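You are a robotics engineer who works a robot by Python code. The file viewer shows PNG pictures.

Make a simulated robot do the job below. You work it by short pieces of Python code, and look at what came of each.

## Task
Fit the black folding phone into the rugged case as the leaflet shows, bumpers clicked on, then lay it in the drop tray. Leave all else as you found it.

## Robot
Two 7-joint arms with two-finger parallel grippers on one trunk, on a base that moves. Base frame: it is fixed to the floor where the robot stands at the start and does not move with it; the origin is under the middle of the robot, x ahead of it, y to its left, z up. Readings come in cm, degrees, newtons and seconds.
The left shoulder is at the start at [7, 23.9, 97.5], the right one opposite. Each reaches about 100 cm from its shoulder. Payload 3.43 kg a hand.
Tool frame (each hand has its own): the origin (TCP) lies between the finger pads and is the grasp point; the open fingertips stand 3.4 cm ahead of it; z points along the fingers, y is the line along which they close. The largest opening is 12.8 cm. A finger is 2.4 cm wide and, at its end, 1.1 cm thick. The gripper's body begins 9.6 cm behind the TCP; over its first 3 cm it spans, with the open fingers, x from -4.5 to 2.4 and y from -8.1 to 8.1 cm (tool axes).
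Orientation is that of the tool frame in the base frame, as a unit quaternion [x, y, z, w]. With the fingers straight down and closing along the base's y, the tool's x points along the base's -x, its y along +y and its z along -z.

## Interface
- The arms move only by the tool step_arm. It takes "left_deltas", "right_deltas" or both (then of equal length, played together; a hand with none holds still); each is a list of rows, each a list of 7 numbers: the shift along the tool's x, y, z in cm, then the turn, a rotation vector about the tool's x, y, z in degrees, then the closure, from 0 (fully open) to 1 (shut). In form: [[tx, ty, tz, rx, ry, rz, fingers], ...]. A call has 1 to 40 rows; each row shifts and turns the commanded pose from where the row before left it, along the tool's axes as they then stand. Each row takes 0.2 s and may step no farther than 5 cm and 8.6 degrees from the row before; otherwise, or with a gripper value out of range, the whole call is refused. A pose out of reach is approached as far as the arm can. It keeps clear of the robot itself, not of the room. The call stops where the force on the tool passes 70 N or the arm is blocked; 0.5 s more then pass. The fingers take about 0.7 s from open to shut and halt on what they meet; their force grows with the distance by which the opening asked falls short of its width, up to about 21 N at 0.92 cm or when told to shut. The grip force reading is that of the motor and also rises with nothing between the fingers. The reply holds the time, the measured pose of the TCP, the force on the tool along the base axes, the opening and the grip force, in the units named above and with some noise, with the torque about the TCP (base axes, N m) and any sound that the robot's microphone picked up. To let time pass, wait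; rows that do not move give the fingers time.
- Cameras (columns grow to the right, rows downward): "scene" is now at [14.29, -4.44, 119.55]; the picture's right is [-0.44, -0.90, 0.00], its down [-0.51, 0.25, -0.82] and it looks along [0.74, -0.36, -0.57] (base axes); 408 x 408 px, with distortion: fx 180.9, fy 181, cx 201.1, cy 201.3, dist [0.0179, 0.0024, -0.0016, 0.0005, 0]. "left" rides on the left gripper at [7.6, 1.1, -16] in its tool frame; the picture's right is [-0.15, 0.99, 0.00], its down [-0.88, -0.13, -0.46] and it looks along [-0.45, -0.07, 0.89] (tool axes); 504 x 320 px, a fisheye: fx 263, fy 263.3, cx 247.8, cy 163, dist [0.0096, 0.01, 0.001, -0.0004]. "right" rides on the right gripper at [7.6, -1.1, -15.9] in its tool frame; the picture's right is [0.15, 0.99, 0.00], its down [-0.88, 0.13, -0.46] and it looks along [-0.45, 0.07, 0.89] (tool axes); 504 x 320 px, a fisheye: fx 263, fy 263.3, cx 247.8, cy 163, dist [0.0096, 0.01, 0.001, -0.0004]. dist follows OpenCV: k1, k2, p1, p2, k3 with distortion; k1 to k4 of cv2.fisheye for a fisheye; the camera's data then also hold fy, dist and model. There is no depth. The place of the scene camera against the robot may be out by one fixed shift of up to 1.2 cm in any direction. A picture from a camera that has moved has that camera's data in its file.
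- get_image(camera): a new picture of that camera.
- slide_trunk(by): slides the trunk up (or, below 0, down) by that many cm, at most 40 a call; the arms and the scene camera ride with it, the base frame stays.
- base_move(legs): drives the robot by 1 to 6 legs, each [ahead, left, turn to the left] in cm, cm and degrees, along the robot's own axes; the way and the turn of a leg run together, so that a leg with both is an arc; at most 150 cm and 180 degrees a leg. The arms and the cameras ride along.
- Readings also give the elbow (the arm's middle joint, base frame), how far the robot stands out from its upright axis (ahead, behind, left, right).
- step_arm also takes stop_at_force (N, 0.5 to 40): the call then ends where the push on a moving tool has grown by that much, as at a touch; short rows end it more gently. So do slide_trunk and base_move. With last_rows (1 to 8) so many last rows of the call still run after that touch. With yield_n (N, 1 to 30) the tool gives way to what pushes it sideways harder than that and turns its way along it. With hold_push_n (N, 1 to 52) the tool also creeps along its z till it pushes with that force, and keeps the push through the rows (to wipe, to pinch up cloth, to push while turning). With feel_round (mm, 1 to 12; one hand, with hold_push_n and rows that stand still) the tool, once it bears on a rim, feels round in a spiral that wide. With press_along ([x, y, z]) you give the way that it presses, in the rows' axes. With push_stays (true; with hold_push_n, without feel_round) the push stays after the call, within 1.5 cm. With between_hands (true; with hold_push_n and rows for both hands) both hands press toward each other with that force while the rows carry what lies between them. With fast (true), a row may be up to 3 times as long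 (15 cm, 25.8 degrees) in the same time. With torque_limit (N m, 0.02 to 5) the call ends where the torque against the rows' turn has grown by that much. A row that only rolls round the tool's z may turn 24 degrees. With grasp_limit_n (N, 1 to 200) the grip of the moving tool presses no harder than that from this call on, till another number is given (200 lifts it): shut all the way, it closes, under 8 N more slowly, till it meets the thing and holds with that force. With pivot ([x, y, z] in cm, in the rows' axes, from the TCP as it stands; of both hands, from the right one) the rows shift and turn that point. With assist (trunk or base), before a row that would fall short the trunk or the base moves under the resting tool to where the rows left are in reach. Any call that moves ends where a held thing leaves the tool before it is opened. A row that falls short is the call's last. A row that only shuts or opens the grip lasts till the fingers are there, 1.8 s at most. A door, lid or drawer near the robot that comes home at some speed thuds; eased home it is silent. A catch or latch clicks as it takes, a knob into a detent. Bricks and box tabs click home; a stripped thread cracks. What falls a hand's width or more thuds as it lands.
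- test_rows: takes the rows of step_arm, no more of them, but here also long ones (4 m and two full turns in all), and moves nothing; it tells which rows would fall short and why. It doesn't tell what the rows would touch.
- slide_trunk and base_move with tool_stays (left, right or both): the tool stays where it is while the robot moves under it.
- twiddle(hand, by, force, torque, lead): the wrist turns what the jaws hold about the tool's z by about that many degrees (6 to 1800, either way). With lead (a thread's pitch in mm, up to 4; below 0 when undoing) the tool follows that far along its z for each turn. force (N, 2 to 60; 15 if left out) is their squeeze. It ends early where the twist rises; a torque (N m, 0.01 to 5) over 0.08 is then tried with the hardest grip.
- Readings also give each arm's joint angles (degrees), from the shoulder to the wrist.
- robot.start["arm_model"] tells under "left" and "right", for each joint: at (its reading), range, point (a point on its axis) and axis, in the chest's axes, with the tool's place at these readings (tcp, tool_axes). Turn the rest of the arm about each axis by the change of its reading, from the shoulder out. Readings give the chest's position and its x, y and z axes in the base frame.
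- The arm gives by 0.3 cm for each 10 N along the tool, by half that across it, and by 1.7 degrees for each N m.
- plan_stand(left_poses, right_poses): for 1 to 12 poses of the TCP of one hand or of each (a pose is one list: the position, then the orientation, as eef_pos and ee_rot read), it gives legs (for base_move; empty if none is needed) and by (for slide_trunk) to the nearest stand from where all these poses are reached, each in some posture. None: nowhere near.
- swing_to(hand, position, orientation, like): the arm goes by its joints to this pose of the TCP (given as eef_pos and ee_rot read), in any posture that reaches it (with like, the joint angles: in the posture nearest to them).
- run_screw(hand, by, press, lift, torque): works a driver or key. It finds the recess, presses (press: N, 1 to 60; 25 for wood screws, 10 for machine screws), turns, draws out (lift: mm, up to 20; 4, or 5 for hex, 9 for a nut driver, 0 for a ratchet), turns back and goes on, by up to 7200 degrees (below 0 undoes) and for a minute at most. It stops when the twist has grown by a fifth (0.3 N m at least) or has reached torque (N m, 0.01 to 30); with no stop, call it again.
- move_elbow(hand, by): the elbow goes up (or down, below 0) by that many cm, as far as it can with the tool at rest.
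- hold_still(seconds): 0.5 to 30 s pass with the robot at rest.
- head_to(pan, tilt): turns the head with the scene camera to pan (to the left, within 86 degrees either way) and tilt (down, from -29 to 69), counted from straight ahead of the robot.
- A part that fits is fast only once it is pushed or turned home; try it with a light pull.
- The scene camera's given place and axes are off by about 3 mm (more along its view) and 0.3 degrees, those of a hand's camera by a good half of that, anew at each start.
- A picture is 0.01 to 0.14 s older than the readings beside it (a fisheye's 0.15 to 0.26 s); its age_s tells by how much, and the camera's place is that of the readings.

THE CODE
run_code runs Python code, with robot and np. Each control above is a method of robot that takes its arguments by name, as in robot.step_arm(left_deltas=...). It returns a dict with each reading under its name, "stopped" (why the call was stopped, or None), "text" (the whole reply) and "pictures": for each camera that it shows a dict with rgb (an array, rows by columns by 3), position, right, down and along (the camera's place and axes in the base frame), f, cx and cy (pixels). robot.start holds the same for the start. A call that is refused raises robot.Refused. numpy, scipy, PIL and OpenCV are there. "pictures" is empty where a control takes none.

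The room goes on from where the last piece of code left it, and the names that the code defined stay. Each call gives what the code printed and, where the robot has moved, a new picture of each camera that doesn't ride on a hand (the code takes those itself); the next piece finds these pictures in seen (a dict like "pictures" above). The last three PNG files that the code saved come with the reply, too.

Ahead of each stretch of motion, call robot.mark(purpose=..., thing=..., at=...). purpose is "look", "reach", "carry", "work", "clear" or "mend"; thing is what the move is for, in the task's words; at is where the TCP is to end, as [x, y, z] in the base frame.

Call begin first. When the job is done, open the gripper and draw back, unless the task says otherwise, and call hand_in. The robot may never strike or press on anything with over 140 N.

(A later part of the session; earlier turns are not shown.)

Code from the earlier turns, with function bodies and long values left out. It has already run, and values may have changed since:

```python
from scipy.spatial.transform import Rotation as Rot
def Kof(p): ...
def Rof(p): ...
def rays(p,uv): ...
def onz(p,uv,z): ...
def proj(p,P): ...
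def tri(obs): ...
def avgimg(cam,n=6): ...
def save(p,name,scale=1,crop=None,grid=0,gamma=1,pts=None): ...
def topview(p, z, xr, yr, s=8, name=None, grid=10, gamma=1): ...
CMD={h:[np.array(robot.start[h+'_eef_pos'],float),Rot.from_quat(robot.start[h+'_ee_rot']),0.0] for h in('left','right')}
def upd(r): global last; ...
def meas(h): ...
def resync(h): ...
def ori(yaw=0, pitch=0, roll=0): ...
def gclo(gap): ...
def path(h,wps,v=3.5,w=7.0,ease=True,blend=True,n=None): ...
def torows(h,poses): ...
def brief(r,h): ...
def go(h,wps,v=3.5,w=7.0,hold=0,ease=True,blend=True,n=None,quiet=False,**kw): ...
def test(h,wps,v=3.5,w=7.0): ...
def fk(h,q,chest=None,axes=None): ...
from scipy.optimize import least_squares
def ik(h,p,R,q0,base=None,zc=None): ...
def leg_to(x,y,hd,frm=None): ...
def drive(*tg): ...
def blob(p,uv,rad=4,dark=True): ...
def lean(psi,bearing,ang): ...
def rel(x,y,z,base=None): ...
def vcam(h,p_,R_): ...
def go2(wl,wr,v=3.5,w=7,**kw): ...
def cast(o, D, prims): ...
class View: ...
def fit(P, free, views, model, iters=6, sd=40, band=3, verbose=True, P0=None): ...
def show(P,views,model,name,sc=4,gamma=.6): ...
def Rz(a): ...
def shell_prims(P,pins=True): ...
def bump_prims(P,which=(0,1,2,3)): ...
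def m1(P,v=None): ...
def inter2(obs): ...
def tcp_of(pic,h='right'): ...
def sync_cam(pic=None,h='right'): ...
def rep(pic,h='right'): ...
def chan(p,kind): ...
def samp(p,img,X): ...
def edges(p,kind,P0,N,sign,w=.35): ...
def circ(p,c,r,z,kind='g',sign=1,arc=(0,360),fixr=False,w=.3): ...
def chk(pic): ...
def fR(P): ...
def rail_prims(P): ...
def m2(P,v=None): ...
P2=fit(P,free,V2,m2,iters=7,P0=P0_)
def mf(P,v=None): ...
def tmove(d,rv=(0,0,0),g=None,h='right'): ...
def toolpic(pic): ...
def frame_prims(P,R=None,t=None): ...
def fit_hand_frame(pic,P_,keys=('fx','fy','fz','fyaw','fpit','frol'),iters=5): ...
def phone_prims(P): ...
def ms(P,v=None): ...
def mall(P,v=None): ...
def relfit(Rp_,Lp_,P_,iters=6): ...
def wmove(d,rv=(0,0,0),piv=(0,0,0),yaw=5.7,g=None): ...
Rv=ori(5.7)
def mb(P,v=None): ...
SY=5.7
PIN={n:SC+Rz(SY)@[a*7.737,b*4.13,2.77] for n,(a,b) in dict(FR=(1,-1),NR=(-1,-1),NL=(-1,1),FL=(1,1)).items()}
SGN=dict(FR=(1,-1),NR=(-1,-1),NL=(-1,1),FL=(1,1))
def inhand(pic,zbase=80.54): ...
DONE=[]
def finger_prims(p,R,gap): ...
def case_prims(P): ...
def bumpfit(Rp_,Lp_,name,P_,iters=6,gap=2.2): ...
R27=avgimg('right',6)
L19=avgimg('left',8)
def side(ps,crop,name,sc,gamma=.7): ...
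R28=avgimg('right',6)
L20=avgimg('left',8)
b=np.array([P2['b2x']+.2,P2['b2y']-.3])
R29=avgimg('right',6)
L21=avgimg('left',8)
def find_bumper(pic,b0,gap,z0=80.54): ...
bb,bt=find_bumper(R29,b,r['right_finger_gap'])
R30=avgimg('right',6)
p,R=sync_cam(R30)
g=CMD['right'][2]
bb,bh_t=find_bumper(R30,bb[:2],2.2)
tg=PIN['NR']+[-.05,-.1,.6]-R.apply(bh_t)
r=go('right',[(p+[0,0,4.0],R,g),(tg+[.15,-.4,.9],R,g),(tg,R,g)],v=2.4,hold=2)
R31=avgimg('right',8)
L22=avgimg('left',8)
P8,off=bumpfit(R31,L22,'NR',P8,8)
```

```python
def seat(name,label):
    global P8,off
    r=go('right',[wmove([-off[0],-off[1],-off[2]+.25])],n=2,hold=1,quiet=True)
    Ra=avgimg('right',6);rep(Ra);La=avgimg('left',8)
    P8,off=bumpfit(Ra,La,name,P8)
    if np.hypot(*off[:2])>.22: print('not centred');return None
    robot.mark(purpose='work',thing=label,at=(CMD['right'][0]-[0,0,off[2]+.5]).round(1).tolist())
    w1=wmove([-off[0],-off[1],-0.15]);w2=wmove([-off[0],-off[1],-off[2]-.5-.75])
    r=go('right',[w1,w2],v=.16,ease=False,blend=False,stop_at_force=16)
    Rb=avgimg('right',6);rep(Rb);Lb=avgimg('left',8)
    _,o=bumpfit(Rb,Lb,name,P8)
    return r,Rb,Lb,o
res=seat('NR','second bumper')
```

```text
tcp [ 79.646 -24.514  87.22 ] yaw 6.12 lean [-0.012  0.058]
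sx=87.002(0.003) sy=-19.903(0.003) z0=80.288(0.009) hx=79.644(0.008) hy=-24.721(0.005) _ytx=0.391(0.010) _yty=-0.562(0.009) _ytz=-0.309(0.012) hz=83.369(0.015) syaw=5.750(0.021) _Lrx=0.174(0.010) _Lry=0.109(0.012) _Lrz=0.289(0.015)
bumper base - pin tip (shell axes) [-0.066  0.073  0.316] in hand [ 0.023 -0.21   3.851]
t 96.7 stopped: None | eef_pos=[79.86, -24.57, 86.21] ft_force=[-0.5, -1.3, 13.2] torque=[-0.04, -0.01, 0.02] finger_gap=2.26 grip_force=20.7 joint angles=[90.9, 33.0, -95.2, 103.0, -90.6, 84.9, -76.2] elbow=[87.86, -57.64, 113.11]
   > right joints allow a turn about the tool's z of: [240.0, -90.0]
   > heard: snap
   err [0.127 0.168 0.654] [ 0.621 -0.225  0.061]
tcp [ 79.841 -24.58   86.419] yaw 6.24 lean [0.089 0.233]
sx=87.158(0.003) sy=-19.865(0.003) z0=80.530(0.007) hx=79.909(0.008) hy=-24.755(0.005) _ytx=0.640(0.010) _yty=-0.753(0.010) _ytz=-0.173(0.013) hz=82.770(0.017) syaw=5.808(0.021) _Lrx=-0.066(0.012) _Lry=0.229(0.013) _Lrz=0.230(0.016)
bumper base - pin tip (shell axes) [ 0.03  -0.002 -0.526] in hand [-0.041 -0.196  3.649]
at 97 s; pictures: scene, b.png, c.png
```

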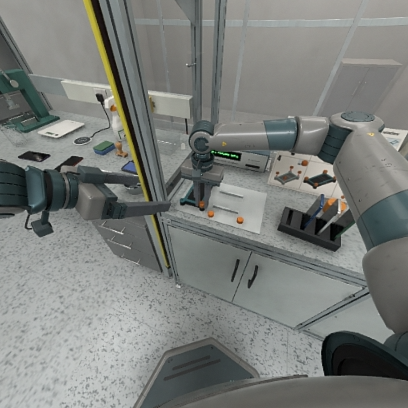

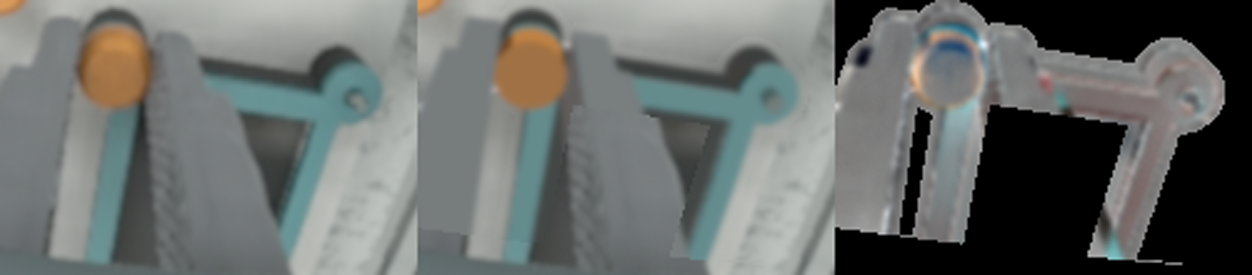

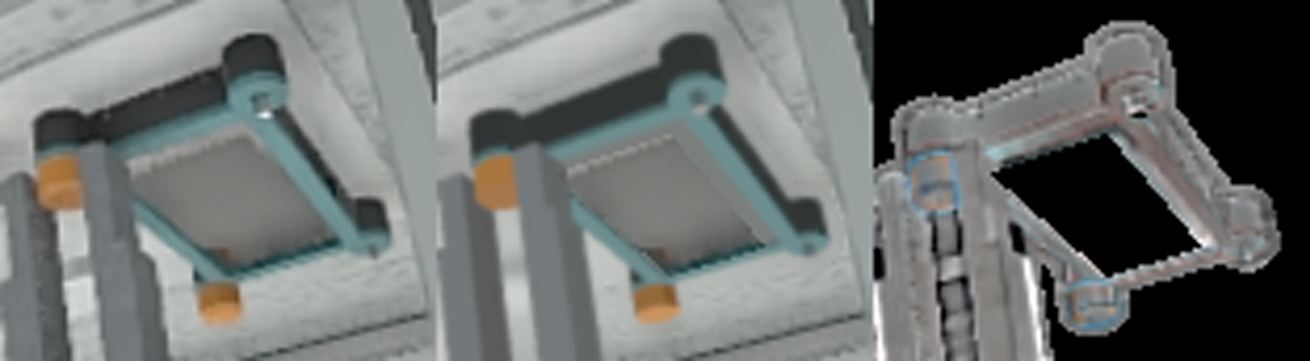

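```python
def pull(Rb,Lb):
    z=tcp_of(Rb)[0][2];d=z-CMD['right'][0][2]+.3
    r=go('right',[wmove([0,0,d])],n=3,hold=3,ease=False)
    Rc_=avgimg('right',6);rep(Rc_);Lc_=avgimg('left',8)
    side([Rb,Rc_],(205,100,295,175),'a.png',7);side([Lb,Lc_],(225,15,325,100),'b.png',7);return r
r=pull(res[1],res[2])
```

```text
t 97.9 stopped: None | eef_pos=[79.93, -24.72, 86.64] ft_force=[0.6, 0.2, -2.5] torque=[-0.04, 0.05, -0.02] finger_gap=2.2 grip_force=20.4 joint angles=[91.3, 33.1, -94.9, 103.2, -90.1, 85.5, -76.1] elbow=[87.89, -57.53, 113.21]
   > left_mean force: [-0.01, -0.35, 0.3]
   > right_mean force: [0.72, 0.7, -2.09]
   > right joints allow a turn about the tool's z of: [240.0, -90.0]
   err [ 0.197  0.018 -0.079] [ 0.495 -0.003  0.061]
tcp [ 79.739 -24.679  86.58 ] yaw 6.14 lean [-0.145 -0.04 ]
at 98 s; pictures: scene, a.png, b.png
```

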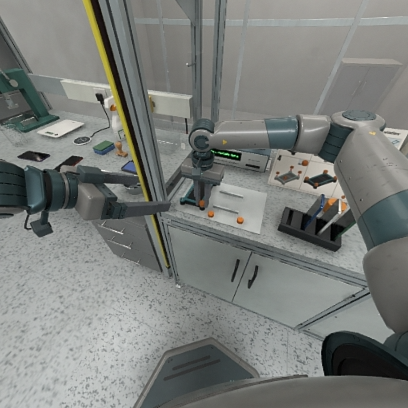

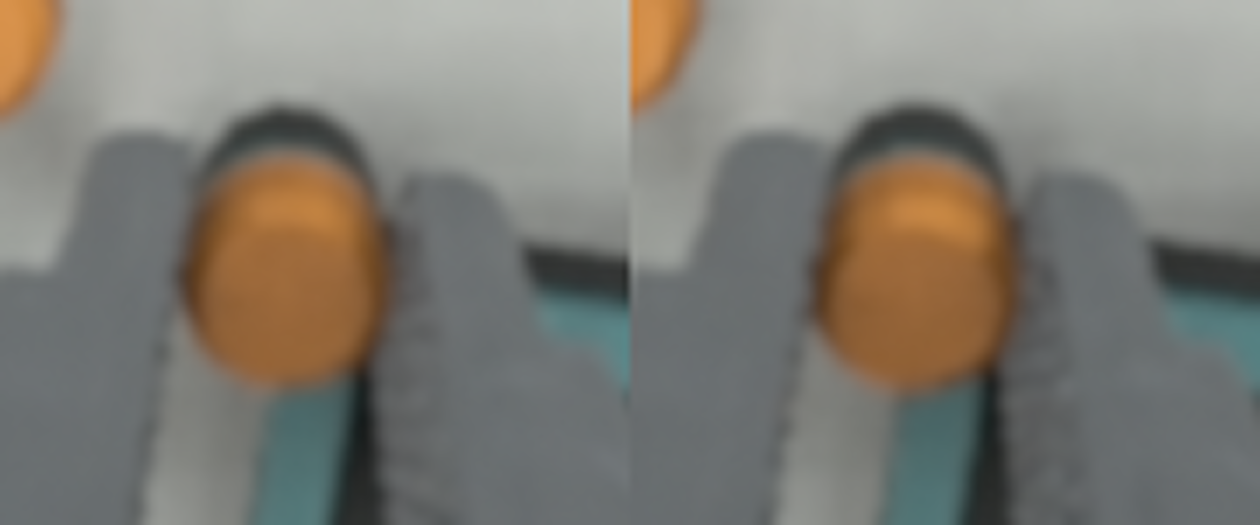

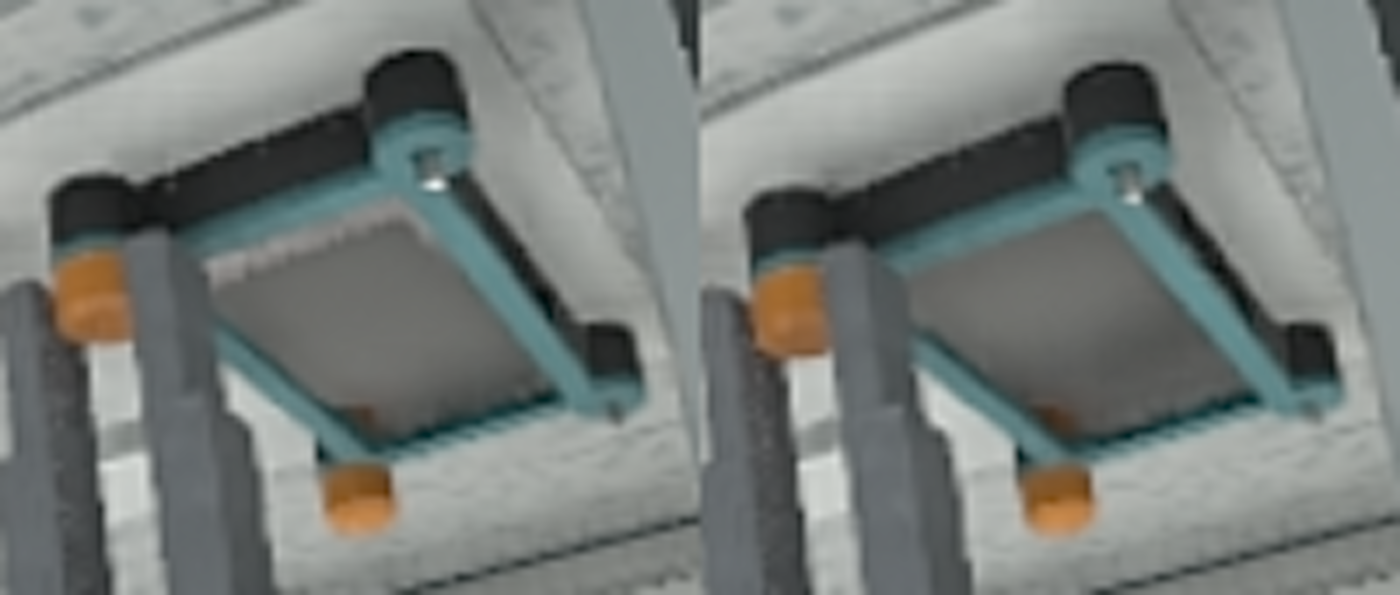

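```python
def clearance(p,R):
    pts=[(x,y,z,0) for x in(-4.5,2.6) for y in(-8.1,-4,0,4,8.1) for z in(-9.6,-14.5)]+[(-6,y,z,0) for y in(-4,4) for z in(-10,-15)]+[(8.3,-1.1,-17,2.4),(0,0,-23.6,5.8),(0,0,-17,4)]
    A=np.array(pts);X=p+R.apply(A[:,:3]);r_=A[:,3]
    pane=np.where(X[:,0]>74,-10.98+.097*(X[:,0]-76.5)-X[:,1]-r_,99)
    post=np.hypot(np.clip(np.abs(X[:,0]-74.2)-2.3,0,None),np.clip(-12.3-X[:,1],0,None))-r_
    lp,lR=meas('left');T=lp+lR.apply([[0,7,3.4],[0,-7,3.4]]);lf=(np.linalg.norm(X[:,None]-T[None],axis=2).min(1)-r_-1.5)
    return pane.min(),post.min(),lf.min()
def pathclear(wps,**k): print('clearance pane/post/left hand',np.min([clearance(p,R) for p,R,g in path('right',wps,**k)],0))
def release(name,label):
    p,R,g=CMD['right']
    robot.mark(purpose='clear',thing=label,at=(p+[0,0,2.5]).round(1).tolist())
    go('right',[wmove([0,0,-.42])],n=1,quiet=True)
    r=go('right',[(None,None,gclo(3.7))],n=2,hold=1,quiet=True);print([l for l in r['text'].split('\n') if 'heard' in l])
    DONE.append(name)
release('NR','second bumper');P8['dzNR']=.15
p,R,g=CMD['right']
RL=lean(-84.3,95.7,22)
def grasp_pose(bxy,R,z0=80.54): return np.array([bxy[0],bxy[1],z0+.52])-R.apply([-.45,-.17,3.4])
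b=np.array([P2['b0x']+.2,P2['b0y']-.33]);pg=grasp_pose(b,RL)
wps=[(p+[0,0,2.8],R,g),(pg+[0,-.8,4.8],RL,g),(pg+[0,-.1,1.9],RL,g)]
pathclear(wps);t=test('right',wps)
assert 'every row' in t['text']
robot.mark(purpose='reach',thing='third bumper',at=pg.round(1).tolist())
r=go('right',wps,v=2.0,w=7.5,hold=2)
R32=avgimg('right',6);rep(R32);L23=avgimg('left',8)
bb,bt=find_bumper(R32,b,r['right_finger_gap'])
save(R32,'a.png',4,(130,0,400,235),grid=10,gamma=.8);save(L23,'b.png',7,(170,10,330,110),grid=10,gamma=.6)
```

```text
[]
clearance pane/post/left hand [5.794 4.565 7.691]
every row is in reach
t 103.3 stopped: None | eef_pos=[78.86, -29.97, 86.34] ft_force=[-0.3, -0.2, 0.5] torque=[0.0, -0.01, 0.01] finger_gap=3.73 grip_force=0.1 joint angles=[84.9, 51.8, -90.5, 122.9, -101.9, 66.5, 17.2] elbow=[88.37, -71.97, 109.7]
   > left_mean force: [0.33, -0.18, 0.23]
   > right_mean force: [0.26, 0.25, -0.17]
   > right joints allow a turn about the tool's z of: [160.0, -190.0]
   err [0.13  0.148 0.059] [ 0.292 -0.131 -0.278]
tcp [ 78.822 -29.877  86.375] yaw -84.54 lean [-1.97  22.251]
hx=78.440(0.005) hy=-28.576(0.005)
centroid [ 78.437 -28.547  81.14 ] in tool [-0.987 -0.267  5.903]
at 103 s; pictures: scene, a.png, b.png
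```

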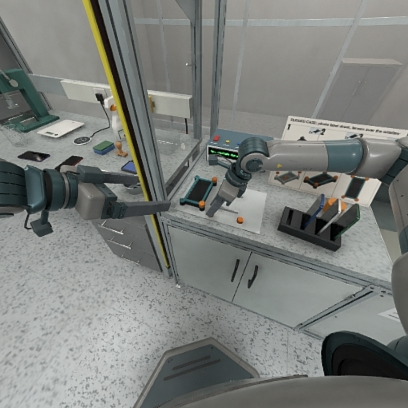

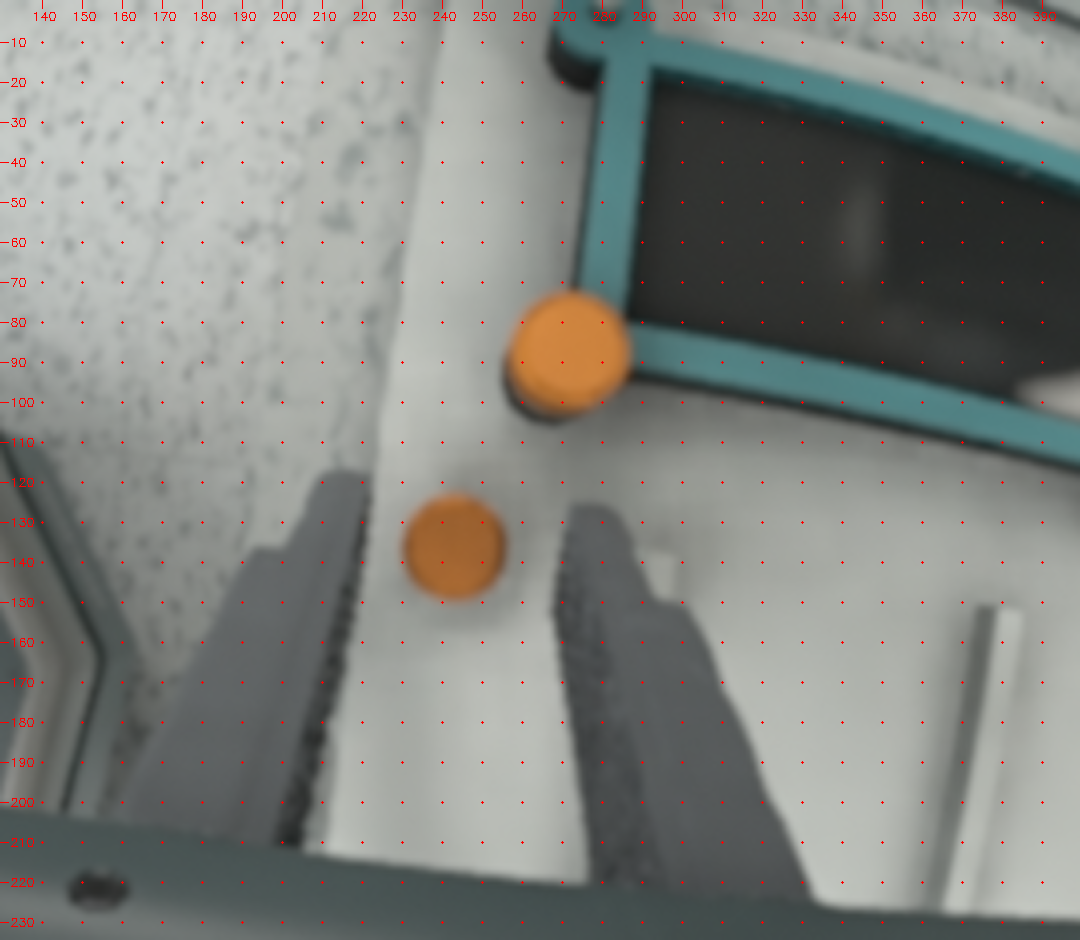

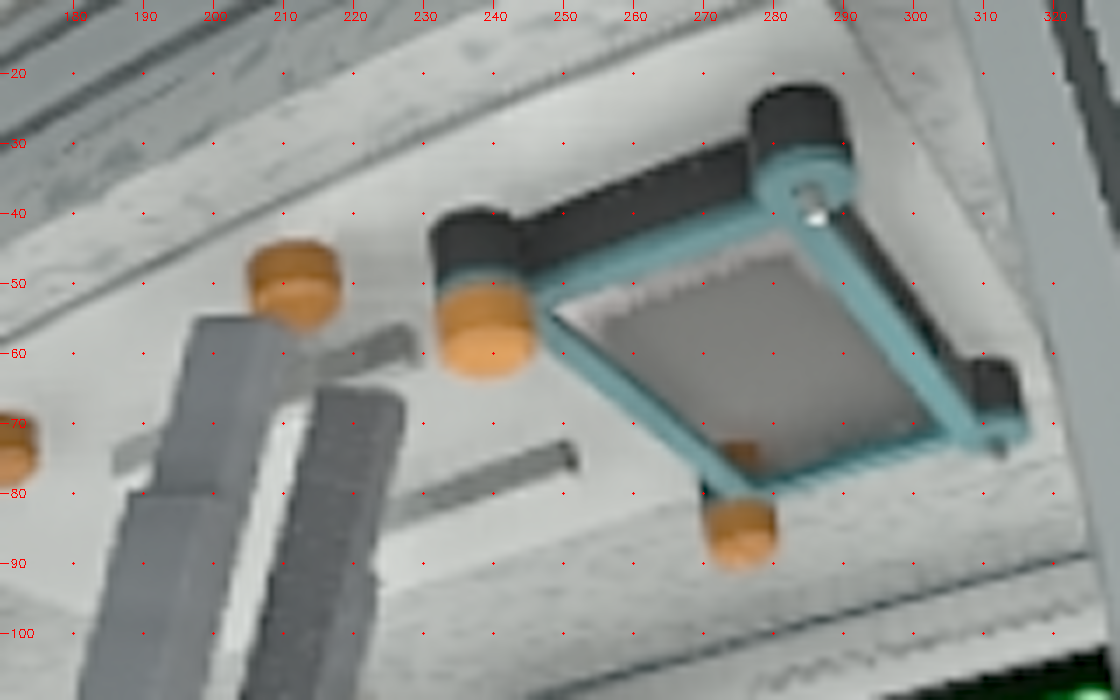

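```python
def grip_lean(pic,bb):
    p,R=tcp_of(pic);d=grasp_pose(bb,R)-p;c,Rc_,g=CMD['right']
    r=go('right',[(c+[d[0],d[1],-.7],Rc_,gclo(3.5)),(c+d,Rc_,gclo(3.3))],v=.45,ease=False,blend=False,stop_at_force=4)
    assert not r['stopped'] or r['right_eef_pos'][2]<(c+d)[2]+.35
    r=go('right',[(None,None,gclo(0.9))],n=4,hold=1,ease=False)
    Ra=avgimg('right',6);rep(Ra);La=avgimg('left',6)
    return r,Ra,La
r,R33,L24=grip_lean(R32,bb)
bb,bh_t=find_bumper(R33,bb[:2],2.2);p,R=tcp_of(R33);bn_t=R.inv().apply([0,0,1])
save(R33,'a.png',6,(180,60,320,190),grid=10,gamma=.8);save(L24,'b.png',10,(170,20,270,100),grid=10,gamma=.6)
```

```text
t 104.8 stopped: None | eef_pos=[78.7, -29.67, 84.3] ft_force=[0.5, -0.7, -0.2] torque=[-0.02, -0.02, 0.0] finger_gap=3.39 grip_force=0.1 joint angles=[82.8, 51.0, -91.2, 122.0, -104.3, 65.3, 17.4] elbow=[88.78, -70.89, 108.93]
   > right joints allow a turn about the tool's z of: [160.0, -190.0]
   err [0.105 0.004 0.018] [ 0.292 -0.131 -0.278]
t 106.4 stopped: None | eef_pos=[78.68, -29.66, 84.28] ft_force=[0.4, 0.0, -0.8] torque=[-0.02, -0.05, 0.02] finger_gap=2.22 grip_force=20.0 joint angles=[82.8, 51.0, -91.1, 121.9, -104.1, 65.3, 17.3] elbow=[88.78, -70.89, 108.93]
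   > left_mean force: [-0.05, 0.08, -0.05]
   > right_mean force: [-0.13, -0.09, 0.08]
   > right joints allow a turn about the tool's z of: [160.0, -190.0]
   err [ 0.085  0.014 -0.002] [ 0.203  0.072 -0.072]
tcp [ 78.769 -29.621  84.306] yaw -84.56 lean [-2.085 22.038]
hx=78.476(0.006) hy=-28.769(0.005)
centroid [ 78.579 -28.746  81.14 ] in tool [-0.609 -0.208  3.819]
at 106 s; pictures: scene, a.png, b.png
```

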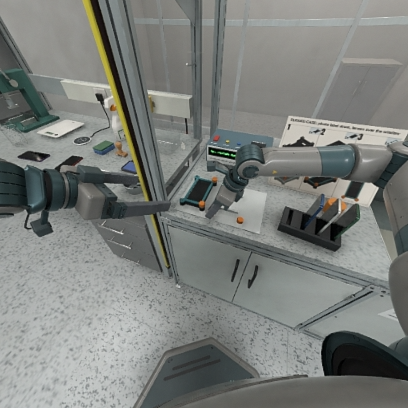

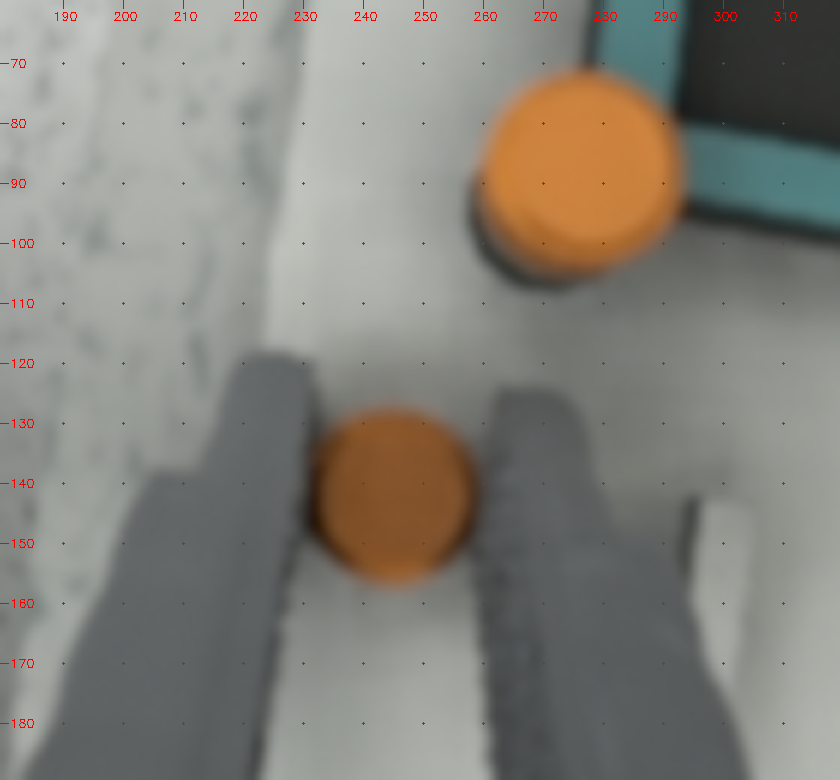

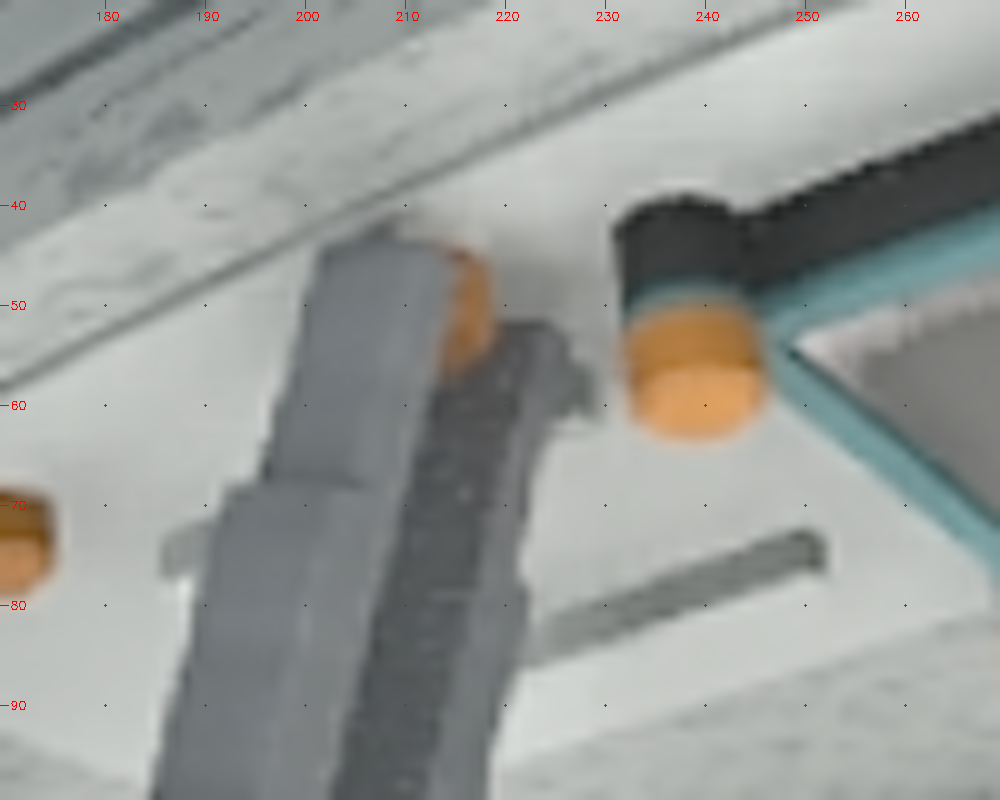

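```python
nr=onz(R33,(277.3,85.8),84.0);print(nr)
p,R=sync_cam(R33);g=CMD['right'][2]
pin=np.r_[nr[:2],83.3]+Rz(5.7)@[0,8.26,0]
tg=pin+[0,0,.7]-R.apply(bh_t)
wps=[(p+[0,-.2,5.2],R,g),(tg+[0,-.4,1.5],R,g),(tg,R,g)]
pathclear(wps);t=test('right',wps);assert 'every row' in t['text']
robot.mark(purpose='carry',thing='third bumper',at=(tg-[0,0,1.2]).round(1).tolist())
r=go('right',wps,v=1.8,hold=2)
R34=avgimg('right',8);rep(R34);L25=avgimg('left',8)
c=pin+Rz(5.7)@[7.74,-4.13,0];P8.update(sx=c[0],sy=c[1],z0=80.5,_ytx=c[0]-86.6,_yty=c[1]+19.4,_ytz=-.1,_Lrx=.15,_Lry=.13,_Lrz=.2)
P8,off=bumpfit(R34,L25,'NL',P8,9)
save(R34,'a.png',4,(130,0,450,235),grid=10,gamma=.8)
```

```text
[ 79.701 -24.415  84.   ]
clearance pane/post/left hand [2.641 1.468 8.649]
every row is in reach
t 109.5 stopped: None | eef_pos=[79.12, -16.93, 87.89] ft_force=[0.3, -0.5, 0.5] torque=[-0.01, -0.01, -0.01] finger_gap=2.22 grip_force=20.2 joint angles=[86.9, 34.7, -89.7, 104.9, -99.0, 67.8, 16.0] elbow=[88.32, -58.79, 110.77]
   > left_mean force: [0.02, -0.17, 0.02]
   > right_mean force: [0.45, -0.15, -0.51]
   > right joints allow a turn about the tool's z of: [160.0, -180.0]
   err [-0.054  0.118  0.124] [0.06  0.024 0.175]
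tcp [ 79.165 -16.96   87.935] yaw -84.58 lean [-2.052 22.143]
sx=86.881(0.006) sy=-19.456(0.003) z0=80.790(0.011) hx=78.884(0.005) hy=-16.120(0.004) _ytx=0.249(0.014) _yty=0.238(0.012) _ytz=0.152(0.016) hz=84.716(0.043) syaw=4.842(0.026) _Lrx=0.018(0.013) _Lry=-0.369(0.015) _Lrz=0.569(0.019)
bumper base - pin tip (shell axes) [ 0.051 -0.131  1.16 ] in hand [-0.42  -0.2    3.306]
at 110 s; pictures: scene, b.png, c.png, a.png
```

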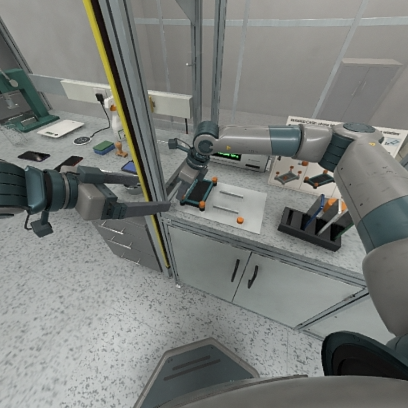

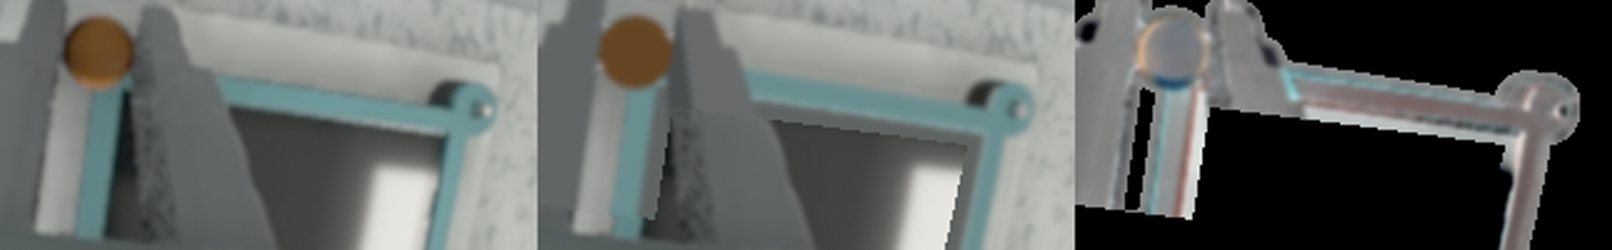

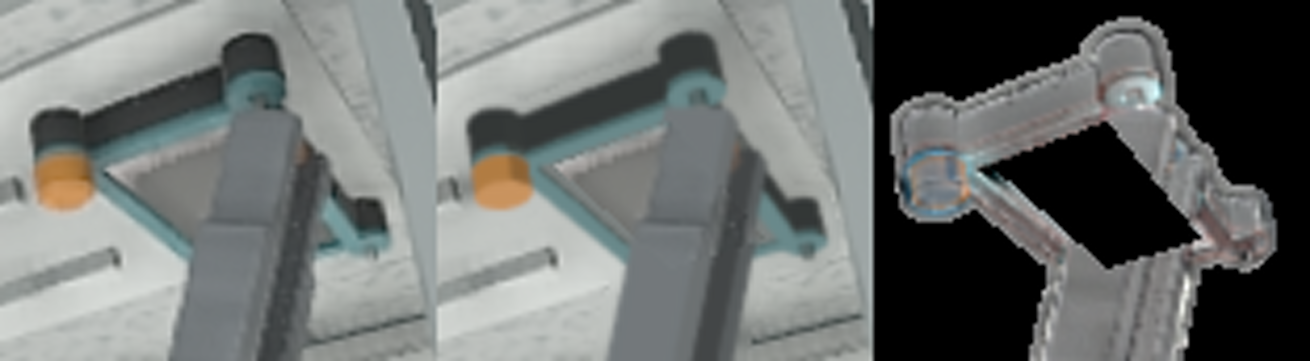

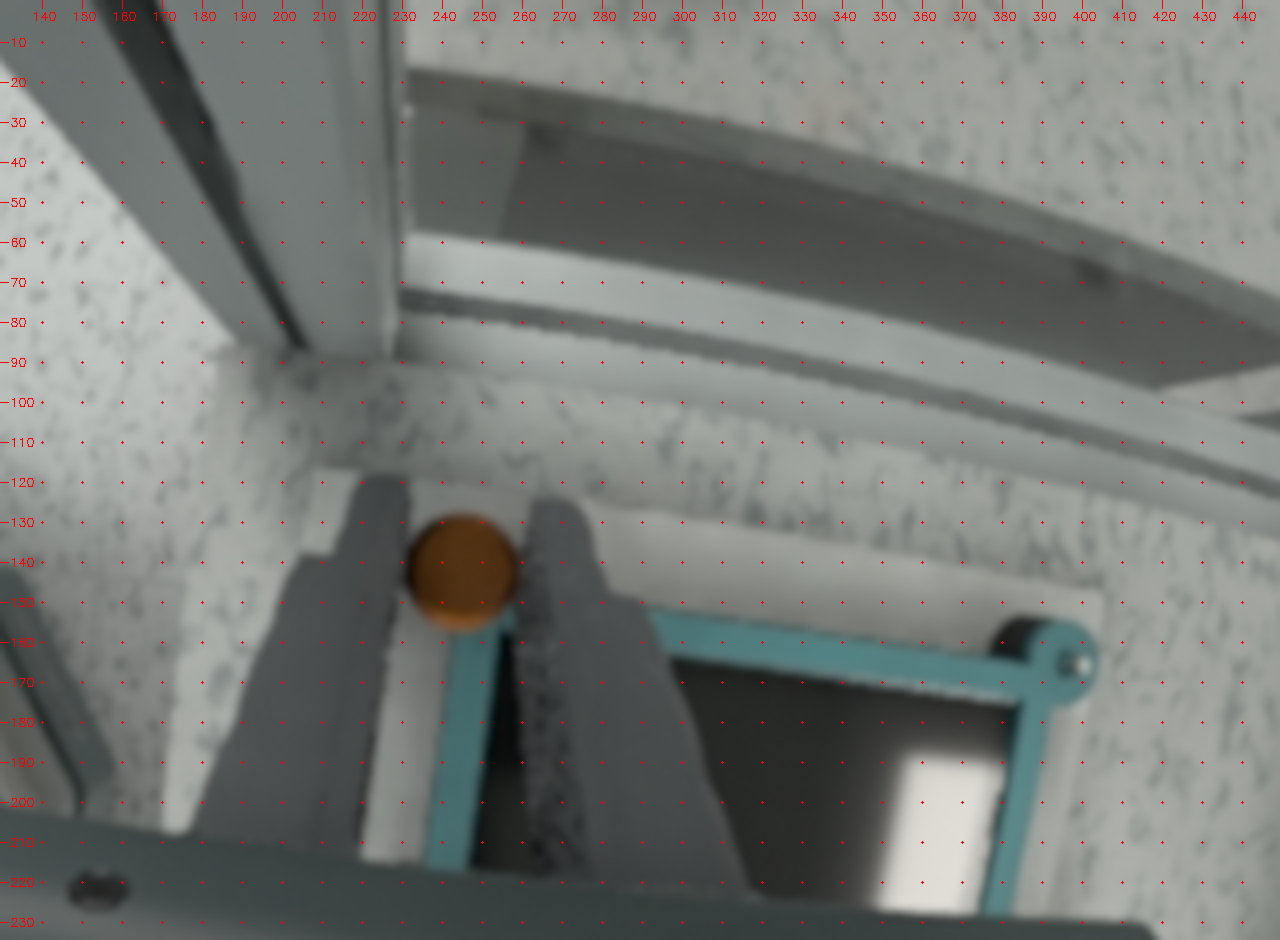

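```python
def bumpfit(Rp_,Lp_,name,P_,iters=6,gap=2.2):
    p,R=tcp_of(Rp_);b=p+R.apply(bh_t);Q=dict(P_);Q.update(hx=b[0],hy=b[1],hz=b[2],plug=0)
    n=R.apply(bn_t);Rb=Rot.from_rotvec(np.cross([0,0,1],n)).as_matrix()
    def m(P,v=None): return case_prims(P)+[('cyl',Rb,np.array([P['hx'],P['hy'],P['hz']]),(0,0,1.11,0,1.2),50)]+finger_prims(p,R,gap)
    uv=proj(Rp_,list(PIN.values()));lo=np.clip(uv.min(0)-26,0,None).astype(int);hi=np.minimum(uv.max(0)+26,[504,226]).astype(int)
    vr=View(Rp_,(lo[0],lo[1],hi[0],hi[1]),1.3,'_R','_x')
    vr.exclude(proj(vr.cpic(Q),[[Q['sx'],Q['sy'],82.35]+Rz(SY)@[a*6.2,b_*2.6,0] for a,b_ in((1,1),(1,-1),(0,-1),(-1,-1),(-1,1),(0,1))]))
    ks={k:(.04,.3) for k in('sx','sy','z0','hx','hy')};ks.update(syaw=(.3,1))
    Q=fit(Q,ks,[vr],m,iters=iters,sd=20,band=3,verbose=False)
    Rs=Rz(Q['syaw']);off=Rs.T@(np.array([Q['hx']-Q['sx'],Q['hy']-Q['sy'],Q['hz']-Q['z0']-Q['pinh']]))-[SGN[name][0]*Q['pa'],SGN[name][1]*Q['pb'],0]
    print('bumper base - pin tip (shell axes)',off,'by arm z',Q['hz']-83.3,'in hand',R.inv().apply(np.array([Q['hx'],Q['hy'],Q['hz']])-p))
    off[2]=(off[2]+Q['hz']-83.3)/2
    show(Q,[vr],m,'b.png',2.2);save(Lp_,'c.png',8,(220,10,335,105),grid=10,gamma=.6);return Q,off
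P8,off=bumpfit(R34,L25,'NL',P8,7)
save(R34,'a.png',12,(220,115,310,185),grid=5,gamma=.5)
ic=onz(R34,(254.7,157.5),82.7);print(Rz(5.3).T@(np.array([P8['hx'],P8['hy'],0])-ic)-[-1.08,1.07,0])
```

```text
sx=86.833(0.008) sy=-19.399(0.005) z0=80.845(0.014) hx=78.896(0.005) hy=-16.113(0.004) syaw=4.423(0.042)
bumper base - pin tip (shell axes) [ 0.078 -0.241  0.559] by arm z 0.870305778364326 in hand [-0.621 -0.187  3.813]
[ -0.1     0.135 -82.7  ]
at 110 s; pictures: b.png, c.png, a.png
```

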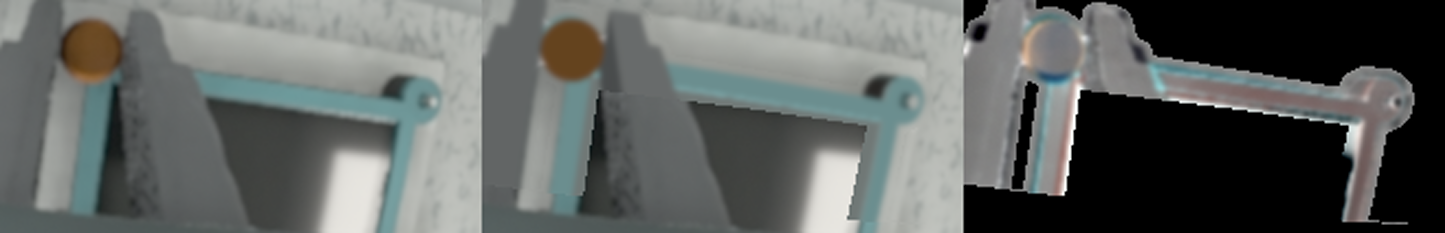

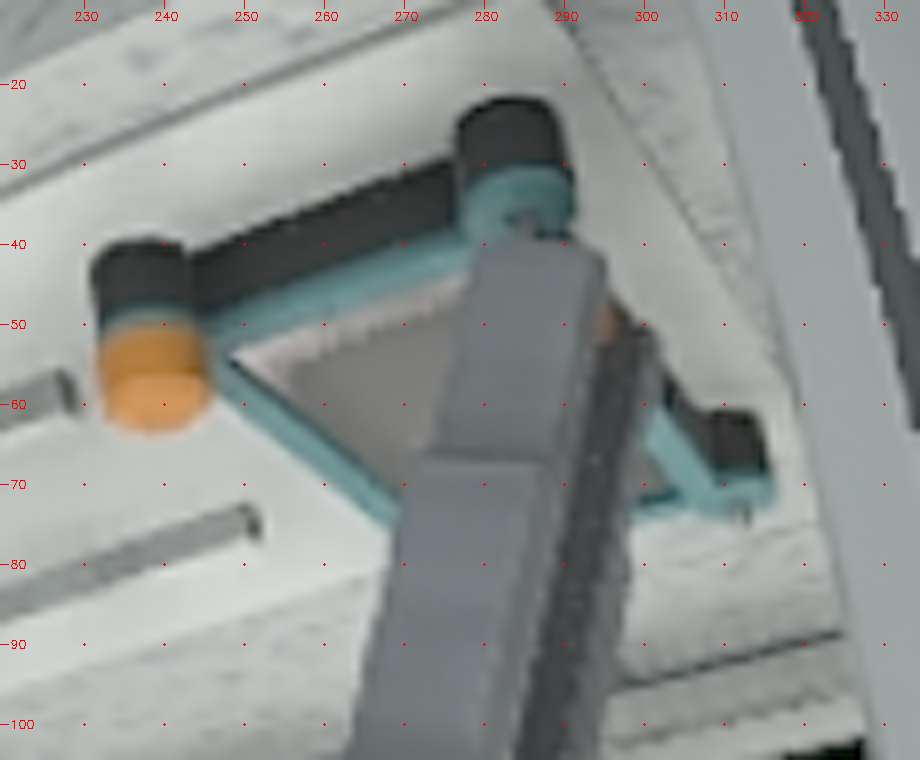

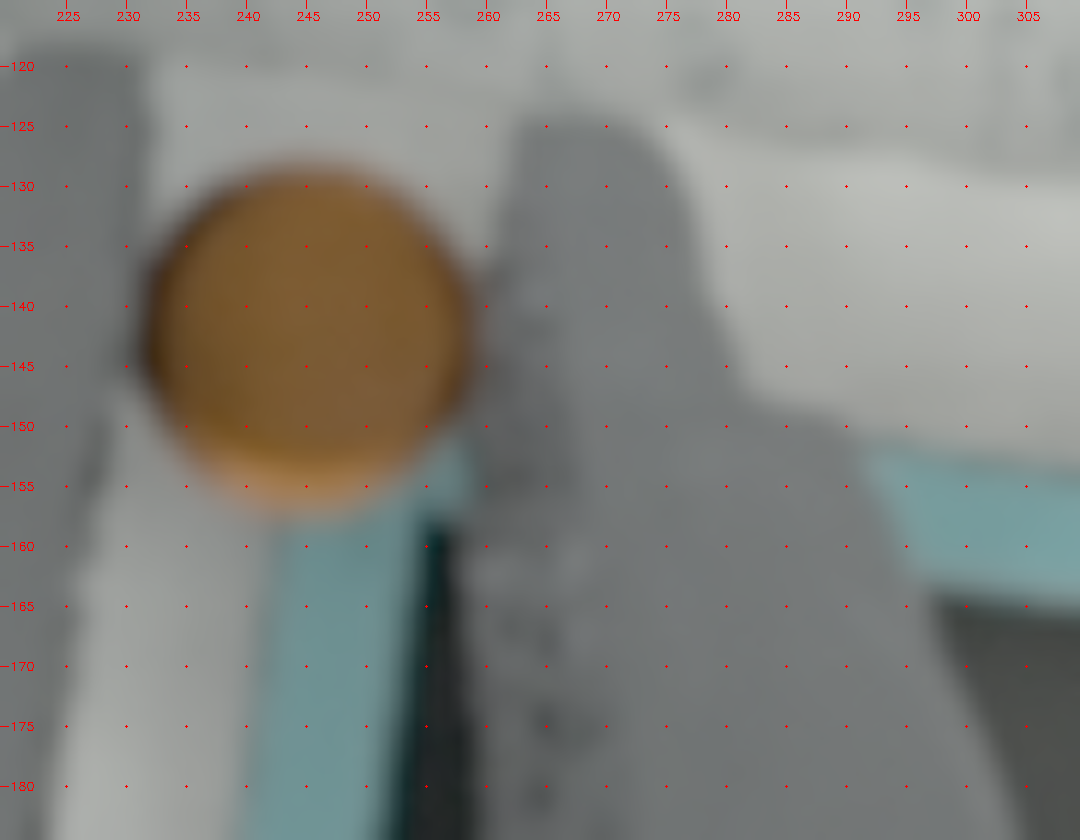

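```python
def barline(pic,P0,N):
    img=chan(pic,'teal');s=np.linspace(-1.0,1.0,101);X=P0[:,None]+N[None,None]*s[None,:,None];V=samp(pic,img,X);out=[]
    for p0,v in zip(P0,V):
        pk=v[25:76].max()
        if pk<14: continue
        i=25+v[25:76].argmax();lo=(pk+v[:10].mean())/2;hi=(pk+v[-10:].mean())/2
        a=i
        while a>0 and v[a]>lo:a-=1
        b=i
        while b<100 and v[b]>hi:b+=1
        if .7<s[b]-s[a]<1.2: out.append(p0+N*(s[a]+s[b])/2)
    return np.array(out)
def pinfit(pic,name,guess,zf=82.6,yaw=5.5):
    sa,sb=SGN[name];pin=np.r_[guess[:2],zf]
    for _ in range(3):
        Rs=Rz(yaw)
        E=barline(pic,np.array([pin+Rs@[-sa*.62,-sb*t,0] for t in np.arange(1.7,6.4,.15)]),Rs[:,0])
        S=barline(pic,np.array([pin+Rs@[-sa*t,-sb*.62,0] for t in np.arange(1.7,13.5,.2)]),Rs[:,1])
        e=(E-pin)@Rs;s=(S-pin)@Rs
        o=least_squares(lambda x:np.r_[e[:,0]-(x[0]-x[2]*e[:,1]),s[:,1]-(x[1]+x[2]*s[:,0])],[0,0,0],loss='soft_l1',f_scale=.02)
        pin=pin+Rs@[o.x[0]+sa*.622,o.x[1]+sb*.617,0];yaw+=np.degrees(o.x[2])
    p,R=tcp_of(pic);b=p+R.apply(bh_t);zt=b[2]+.9
    c=circ(pic,b,1.1,zt,'or',-1,w=.25)
    off=Rz(yaw).T@(np.r_[c[:2],b[2]]-np.r_[pin[:2],83.3])
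    print(len(E),len(S),'pin',pin,'yaw %.2f'%yaw,'rms %.3f'%np.std(o.fun),'bumper',c,b,'off',off);return pin,off
pin,off=pinfit(R34,'NL',[78.95,-16.2])
pinfit(R34,'NL',[78.95,-16.2],82.85);
```

```text
32 43 pin [ 78.954 -16.238  82.6  ] yaw 5.80 rms 0.009 bumper [ 78.991 -16.159   1.073   0.047] [ 78.873 -16.101  84.17 ] off [0.045 0.074 0.87 ]
32 44 pin [ 78.938 -16.224  82.85 ] yaw 5.77 rms 0.016 bumper [ 78.991 -16.159   1.073   0.047] [ 78.873 -16.101  84.17 ] off [0.059 0.059 0.87 ]
at 110 s; pictures: none, as the robot has not moved
```

```python
def pinoff(pic,name,guess,uv):
    pin,_=pinfit(pic,name,guess,82.65);p,R=tcp_of(pic);b=p+R.apply(bh_t);c=onz(pic,uv,b[2]+.8)
    off=Rz(5.7).T@(np.r_[c[:2],b[2]]-np.r_[pin[:2],83.3]);print('OFF',off);return pin,off
UV=(245.2,142.6)
pin,off=pinoff(R34,'NL',pin,UV)
def seat2(name,label):
    global pin,off
    r=go('right',[wmove([-off[0],-off[1],-off[2]+.3])],n=2,hold=1,quiet=True)
    Ra=avgimg('right',6);rep(Ra)
    pin,off=pinoff(Ra,name,pin,UV)
    if np.hypot(*off[:2])>.22: print('not centred');return None
    robot.mark(purpose='work',thing=label,at=(CMD['right'][0]-[0,0,off[2]+.5]).round(1).tolist())
    w1=wmove([-off[0],-off[1],-0.15]);w2=wmove([-off[0],-off[1],-off[2]-.55-.65])
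    r=go('right',[w1,w2],v=.16,ease=False,blend=False,stop_at_force=14)
    Rb=avgimg('right',6);rep(Rb);Lb=avgimg('left',8)
    pinoff(Rb,name,pin,UV)
    side([Ra,Rb],(215,110,305,185),'a.png',7);save(Lb,'c.png',8,(220,10,335,105),grid=10,gamma=.6)
    return r,Rb,Lb
res=seat2('NL','third bumper')
```

```text
32 43 pin [ 78.952 -16.234  82.65 ] yaw 5.78 rms 0.009 bumper [ 78.991 -16.159   1.073   0.047] [ 78.873 -16.101  84.17 ] off [0.047 0.07  0.87 ]
OFF [0.027 0.106 0.87 ]
tcp [ 78.93  -17.059  87.355] yaw -84.57 lean [-2.146 22.045]
32 44 pin [ 78.733 -16.301  82.65 ] yaw 5.83 rms 0.011 bumper [ 78.714 -16.278   1.07    0.046] [ 78.633 -16.206  83.589] off [-0.017  0.024  0.289]
OFF [0.003 0.072 0.289]
t 112.5 stopped: None | eef_pos=[79.13, -17.08, 86.56] ft_force=[0.7, 0.7, 13.6] torque=[0.11, -0.04, 0.0] finger_gap=2.21 grip_force=20.7 joint angles=[85.5, 35.0, -90.0, 105.1, -100.8, 66.5, 16.1] elbow=[88.07, -59.19, 109.71]
   > right joints allow a turn about the tool's z of: [160.0, -190.0]
   > heard: snap
   err [-0.031  0.148  0.853] [ 0.642 -0.172  0.047]
tcp [ 79.055 -17.071  86.692] yaw -84.57 lean [-1.868 22.636]
31 45 pin [ 78.883 -16.262  82.65 ] yaw 5.73 rms 0.012 bumper [ 78.876 -16.252   1.072   0.036] [ 78.776 -16.179  82.934] off [-0.006  0.01  -0.366]
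OFF [-0.01   0.052 -0.366]
at 113 s; pictures: scene, a.png, c.png
```

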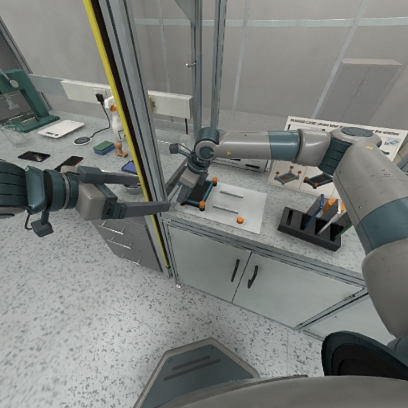

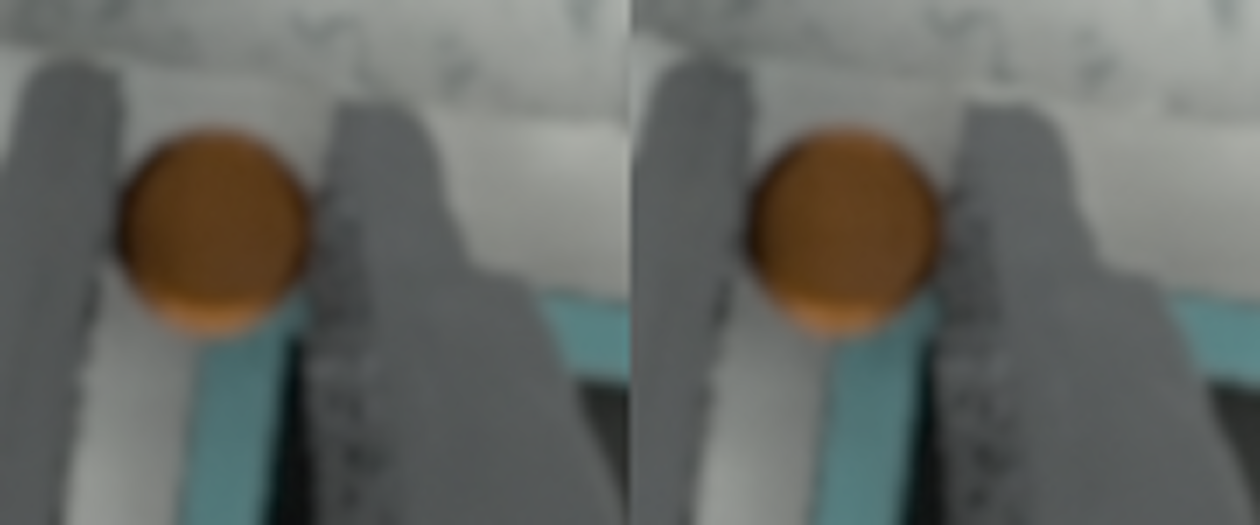

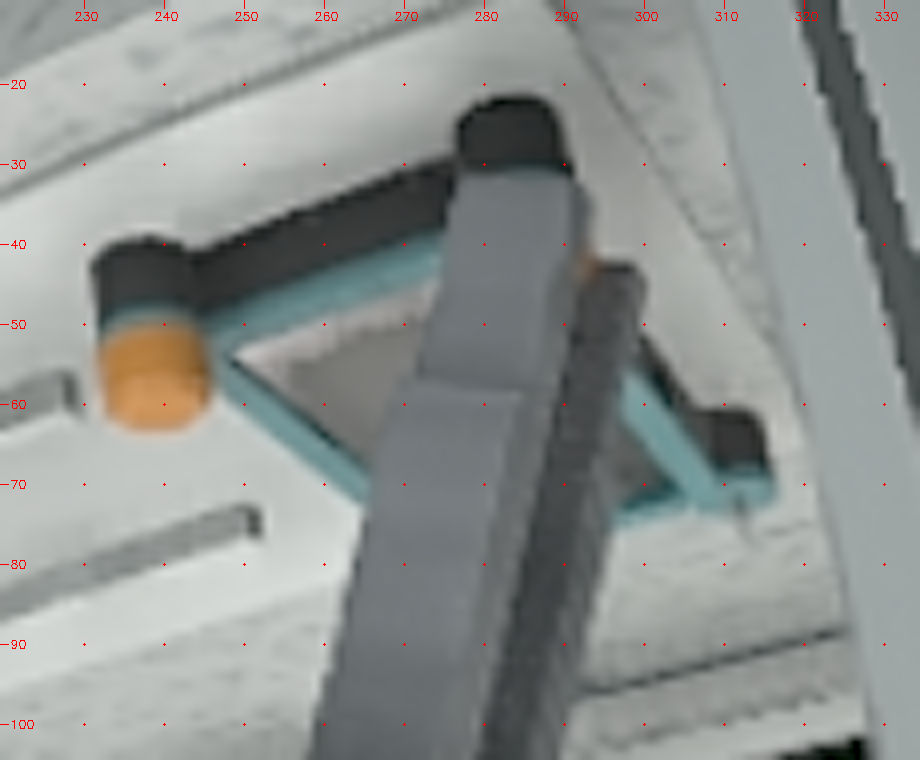

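```python
r=pull(res[1],res[2])
```

```text
t 113.8 stopped: None | eef_pos=[79.24, -17.18, 86.84] ft_force=[0.7, -0.5, -2.2] torque=[0.04, 0.07, -0.02] finger_gap=2.21 grip_force=20.6 joint angles=[85.9, 34.9, -89.8, 104.9, -99.8, 67.3, 15.9] elbow=[88.08, -58.89, 110.21]
   > left_mean force: [0.23, -0.04, -0.14]
   > right_mean force: [0.54, -0.26, -2.64]
   > right joints allow a turn about the tool's z of: [160.0, -190.0]
   err [ 0.079  0.048 -0.152] [-0.041  0.145 -0.051]
tcp [ 79.278 -17.117  86.953] yaw -84.69 lean [-2.248 21.993]
at 114 s; pictures: scene, a.png, b.png
```

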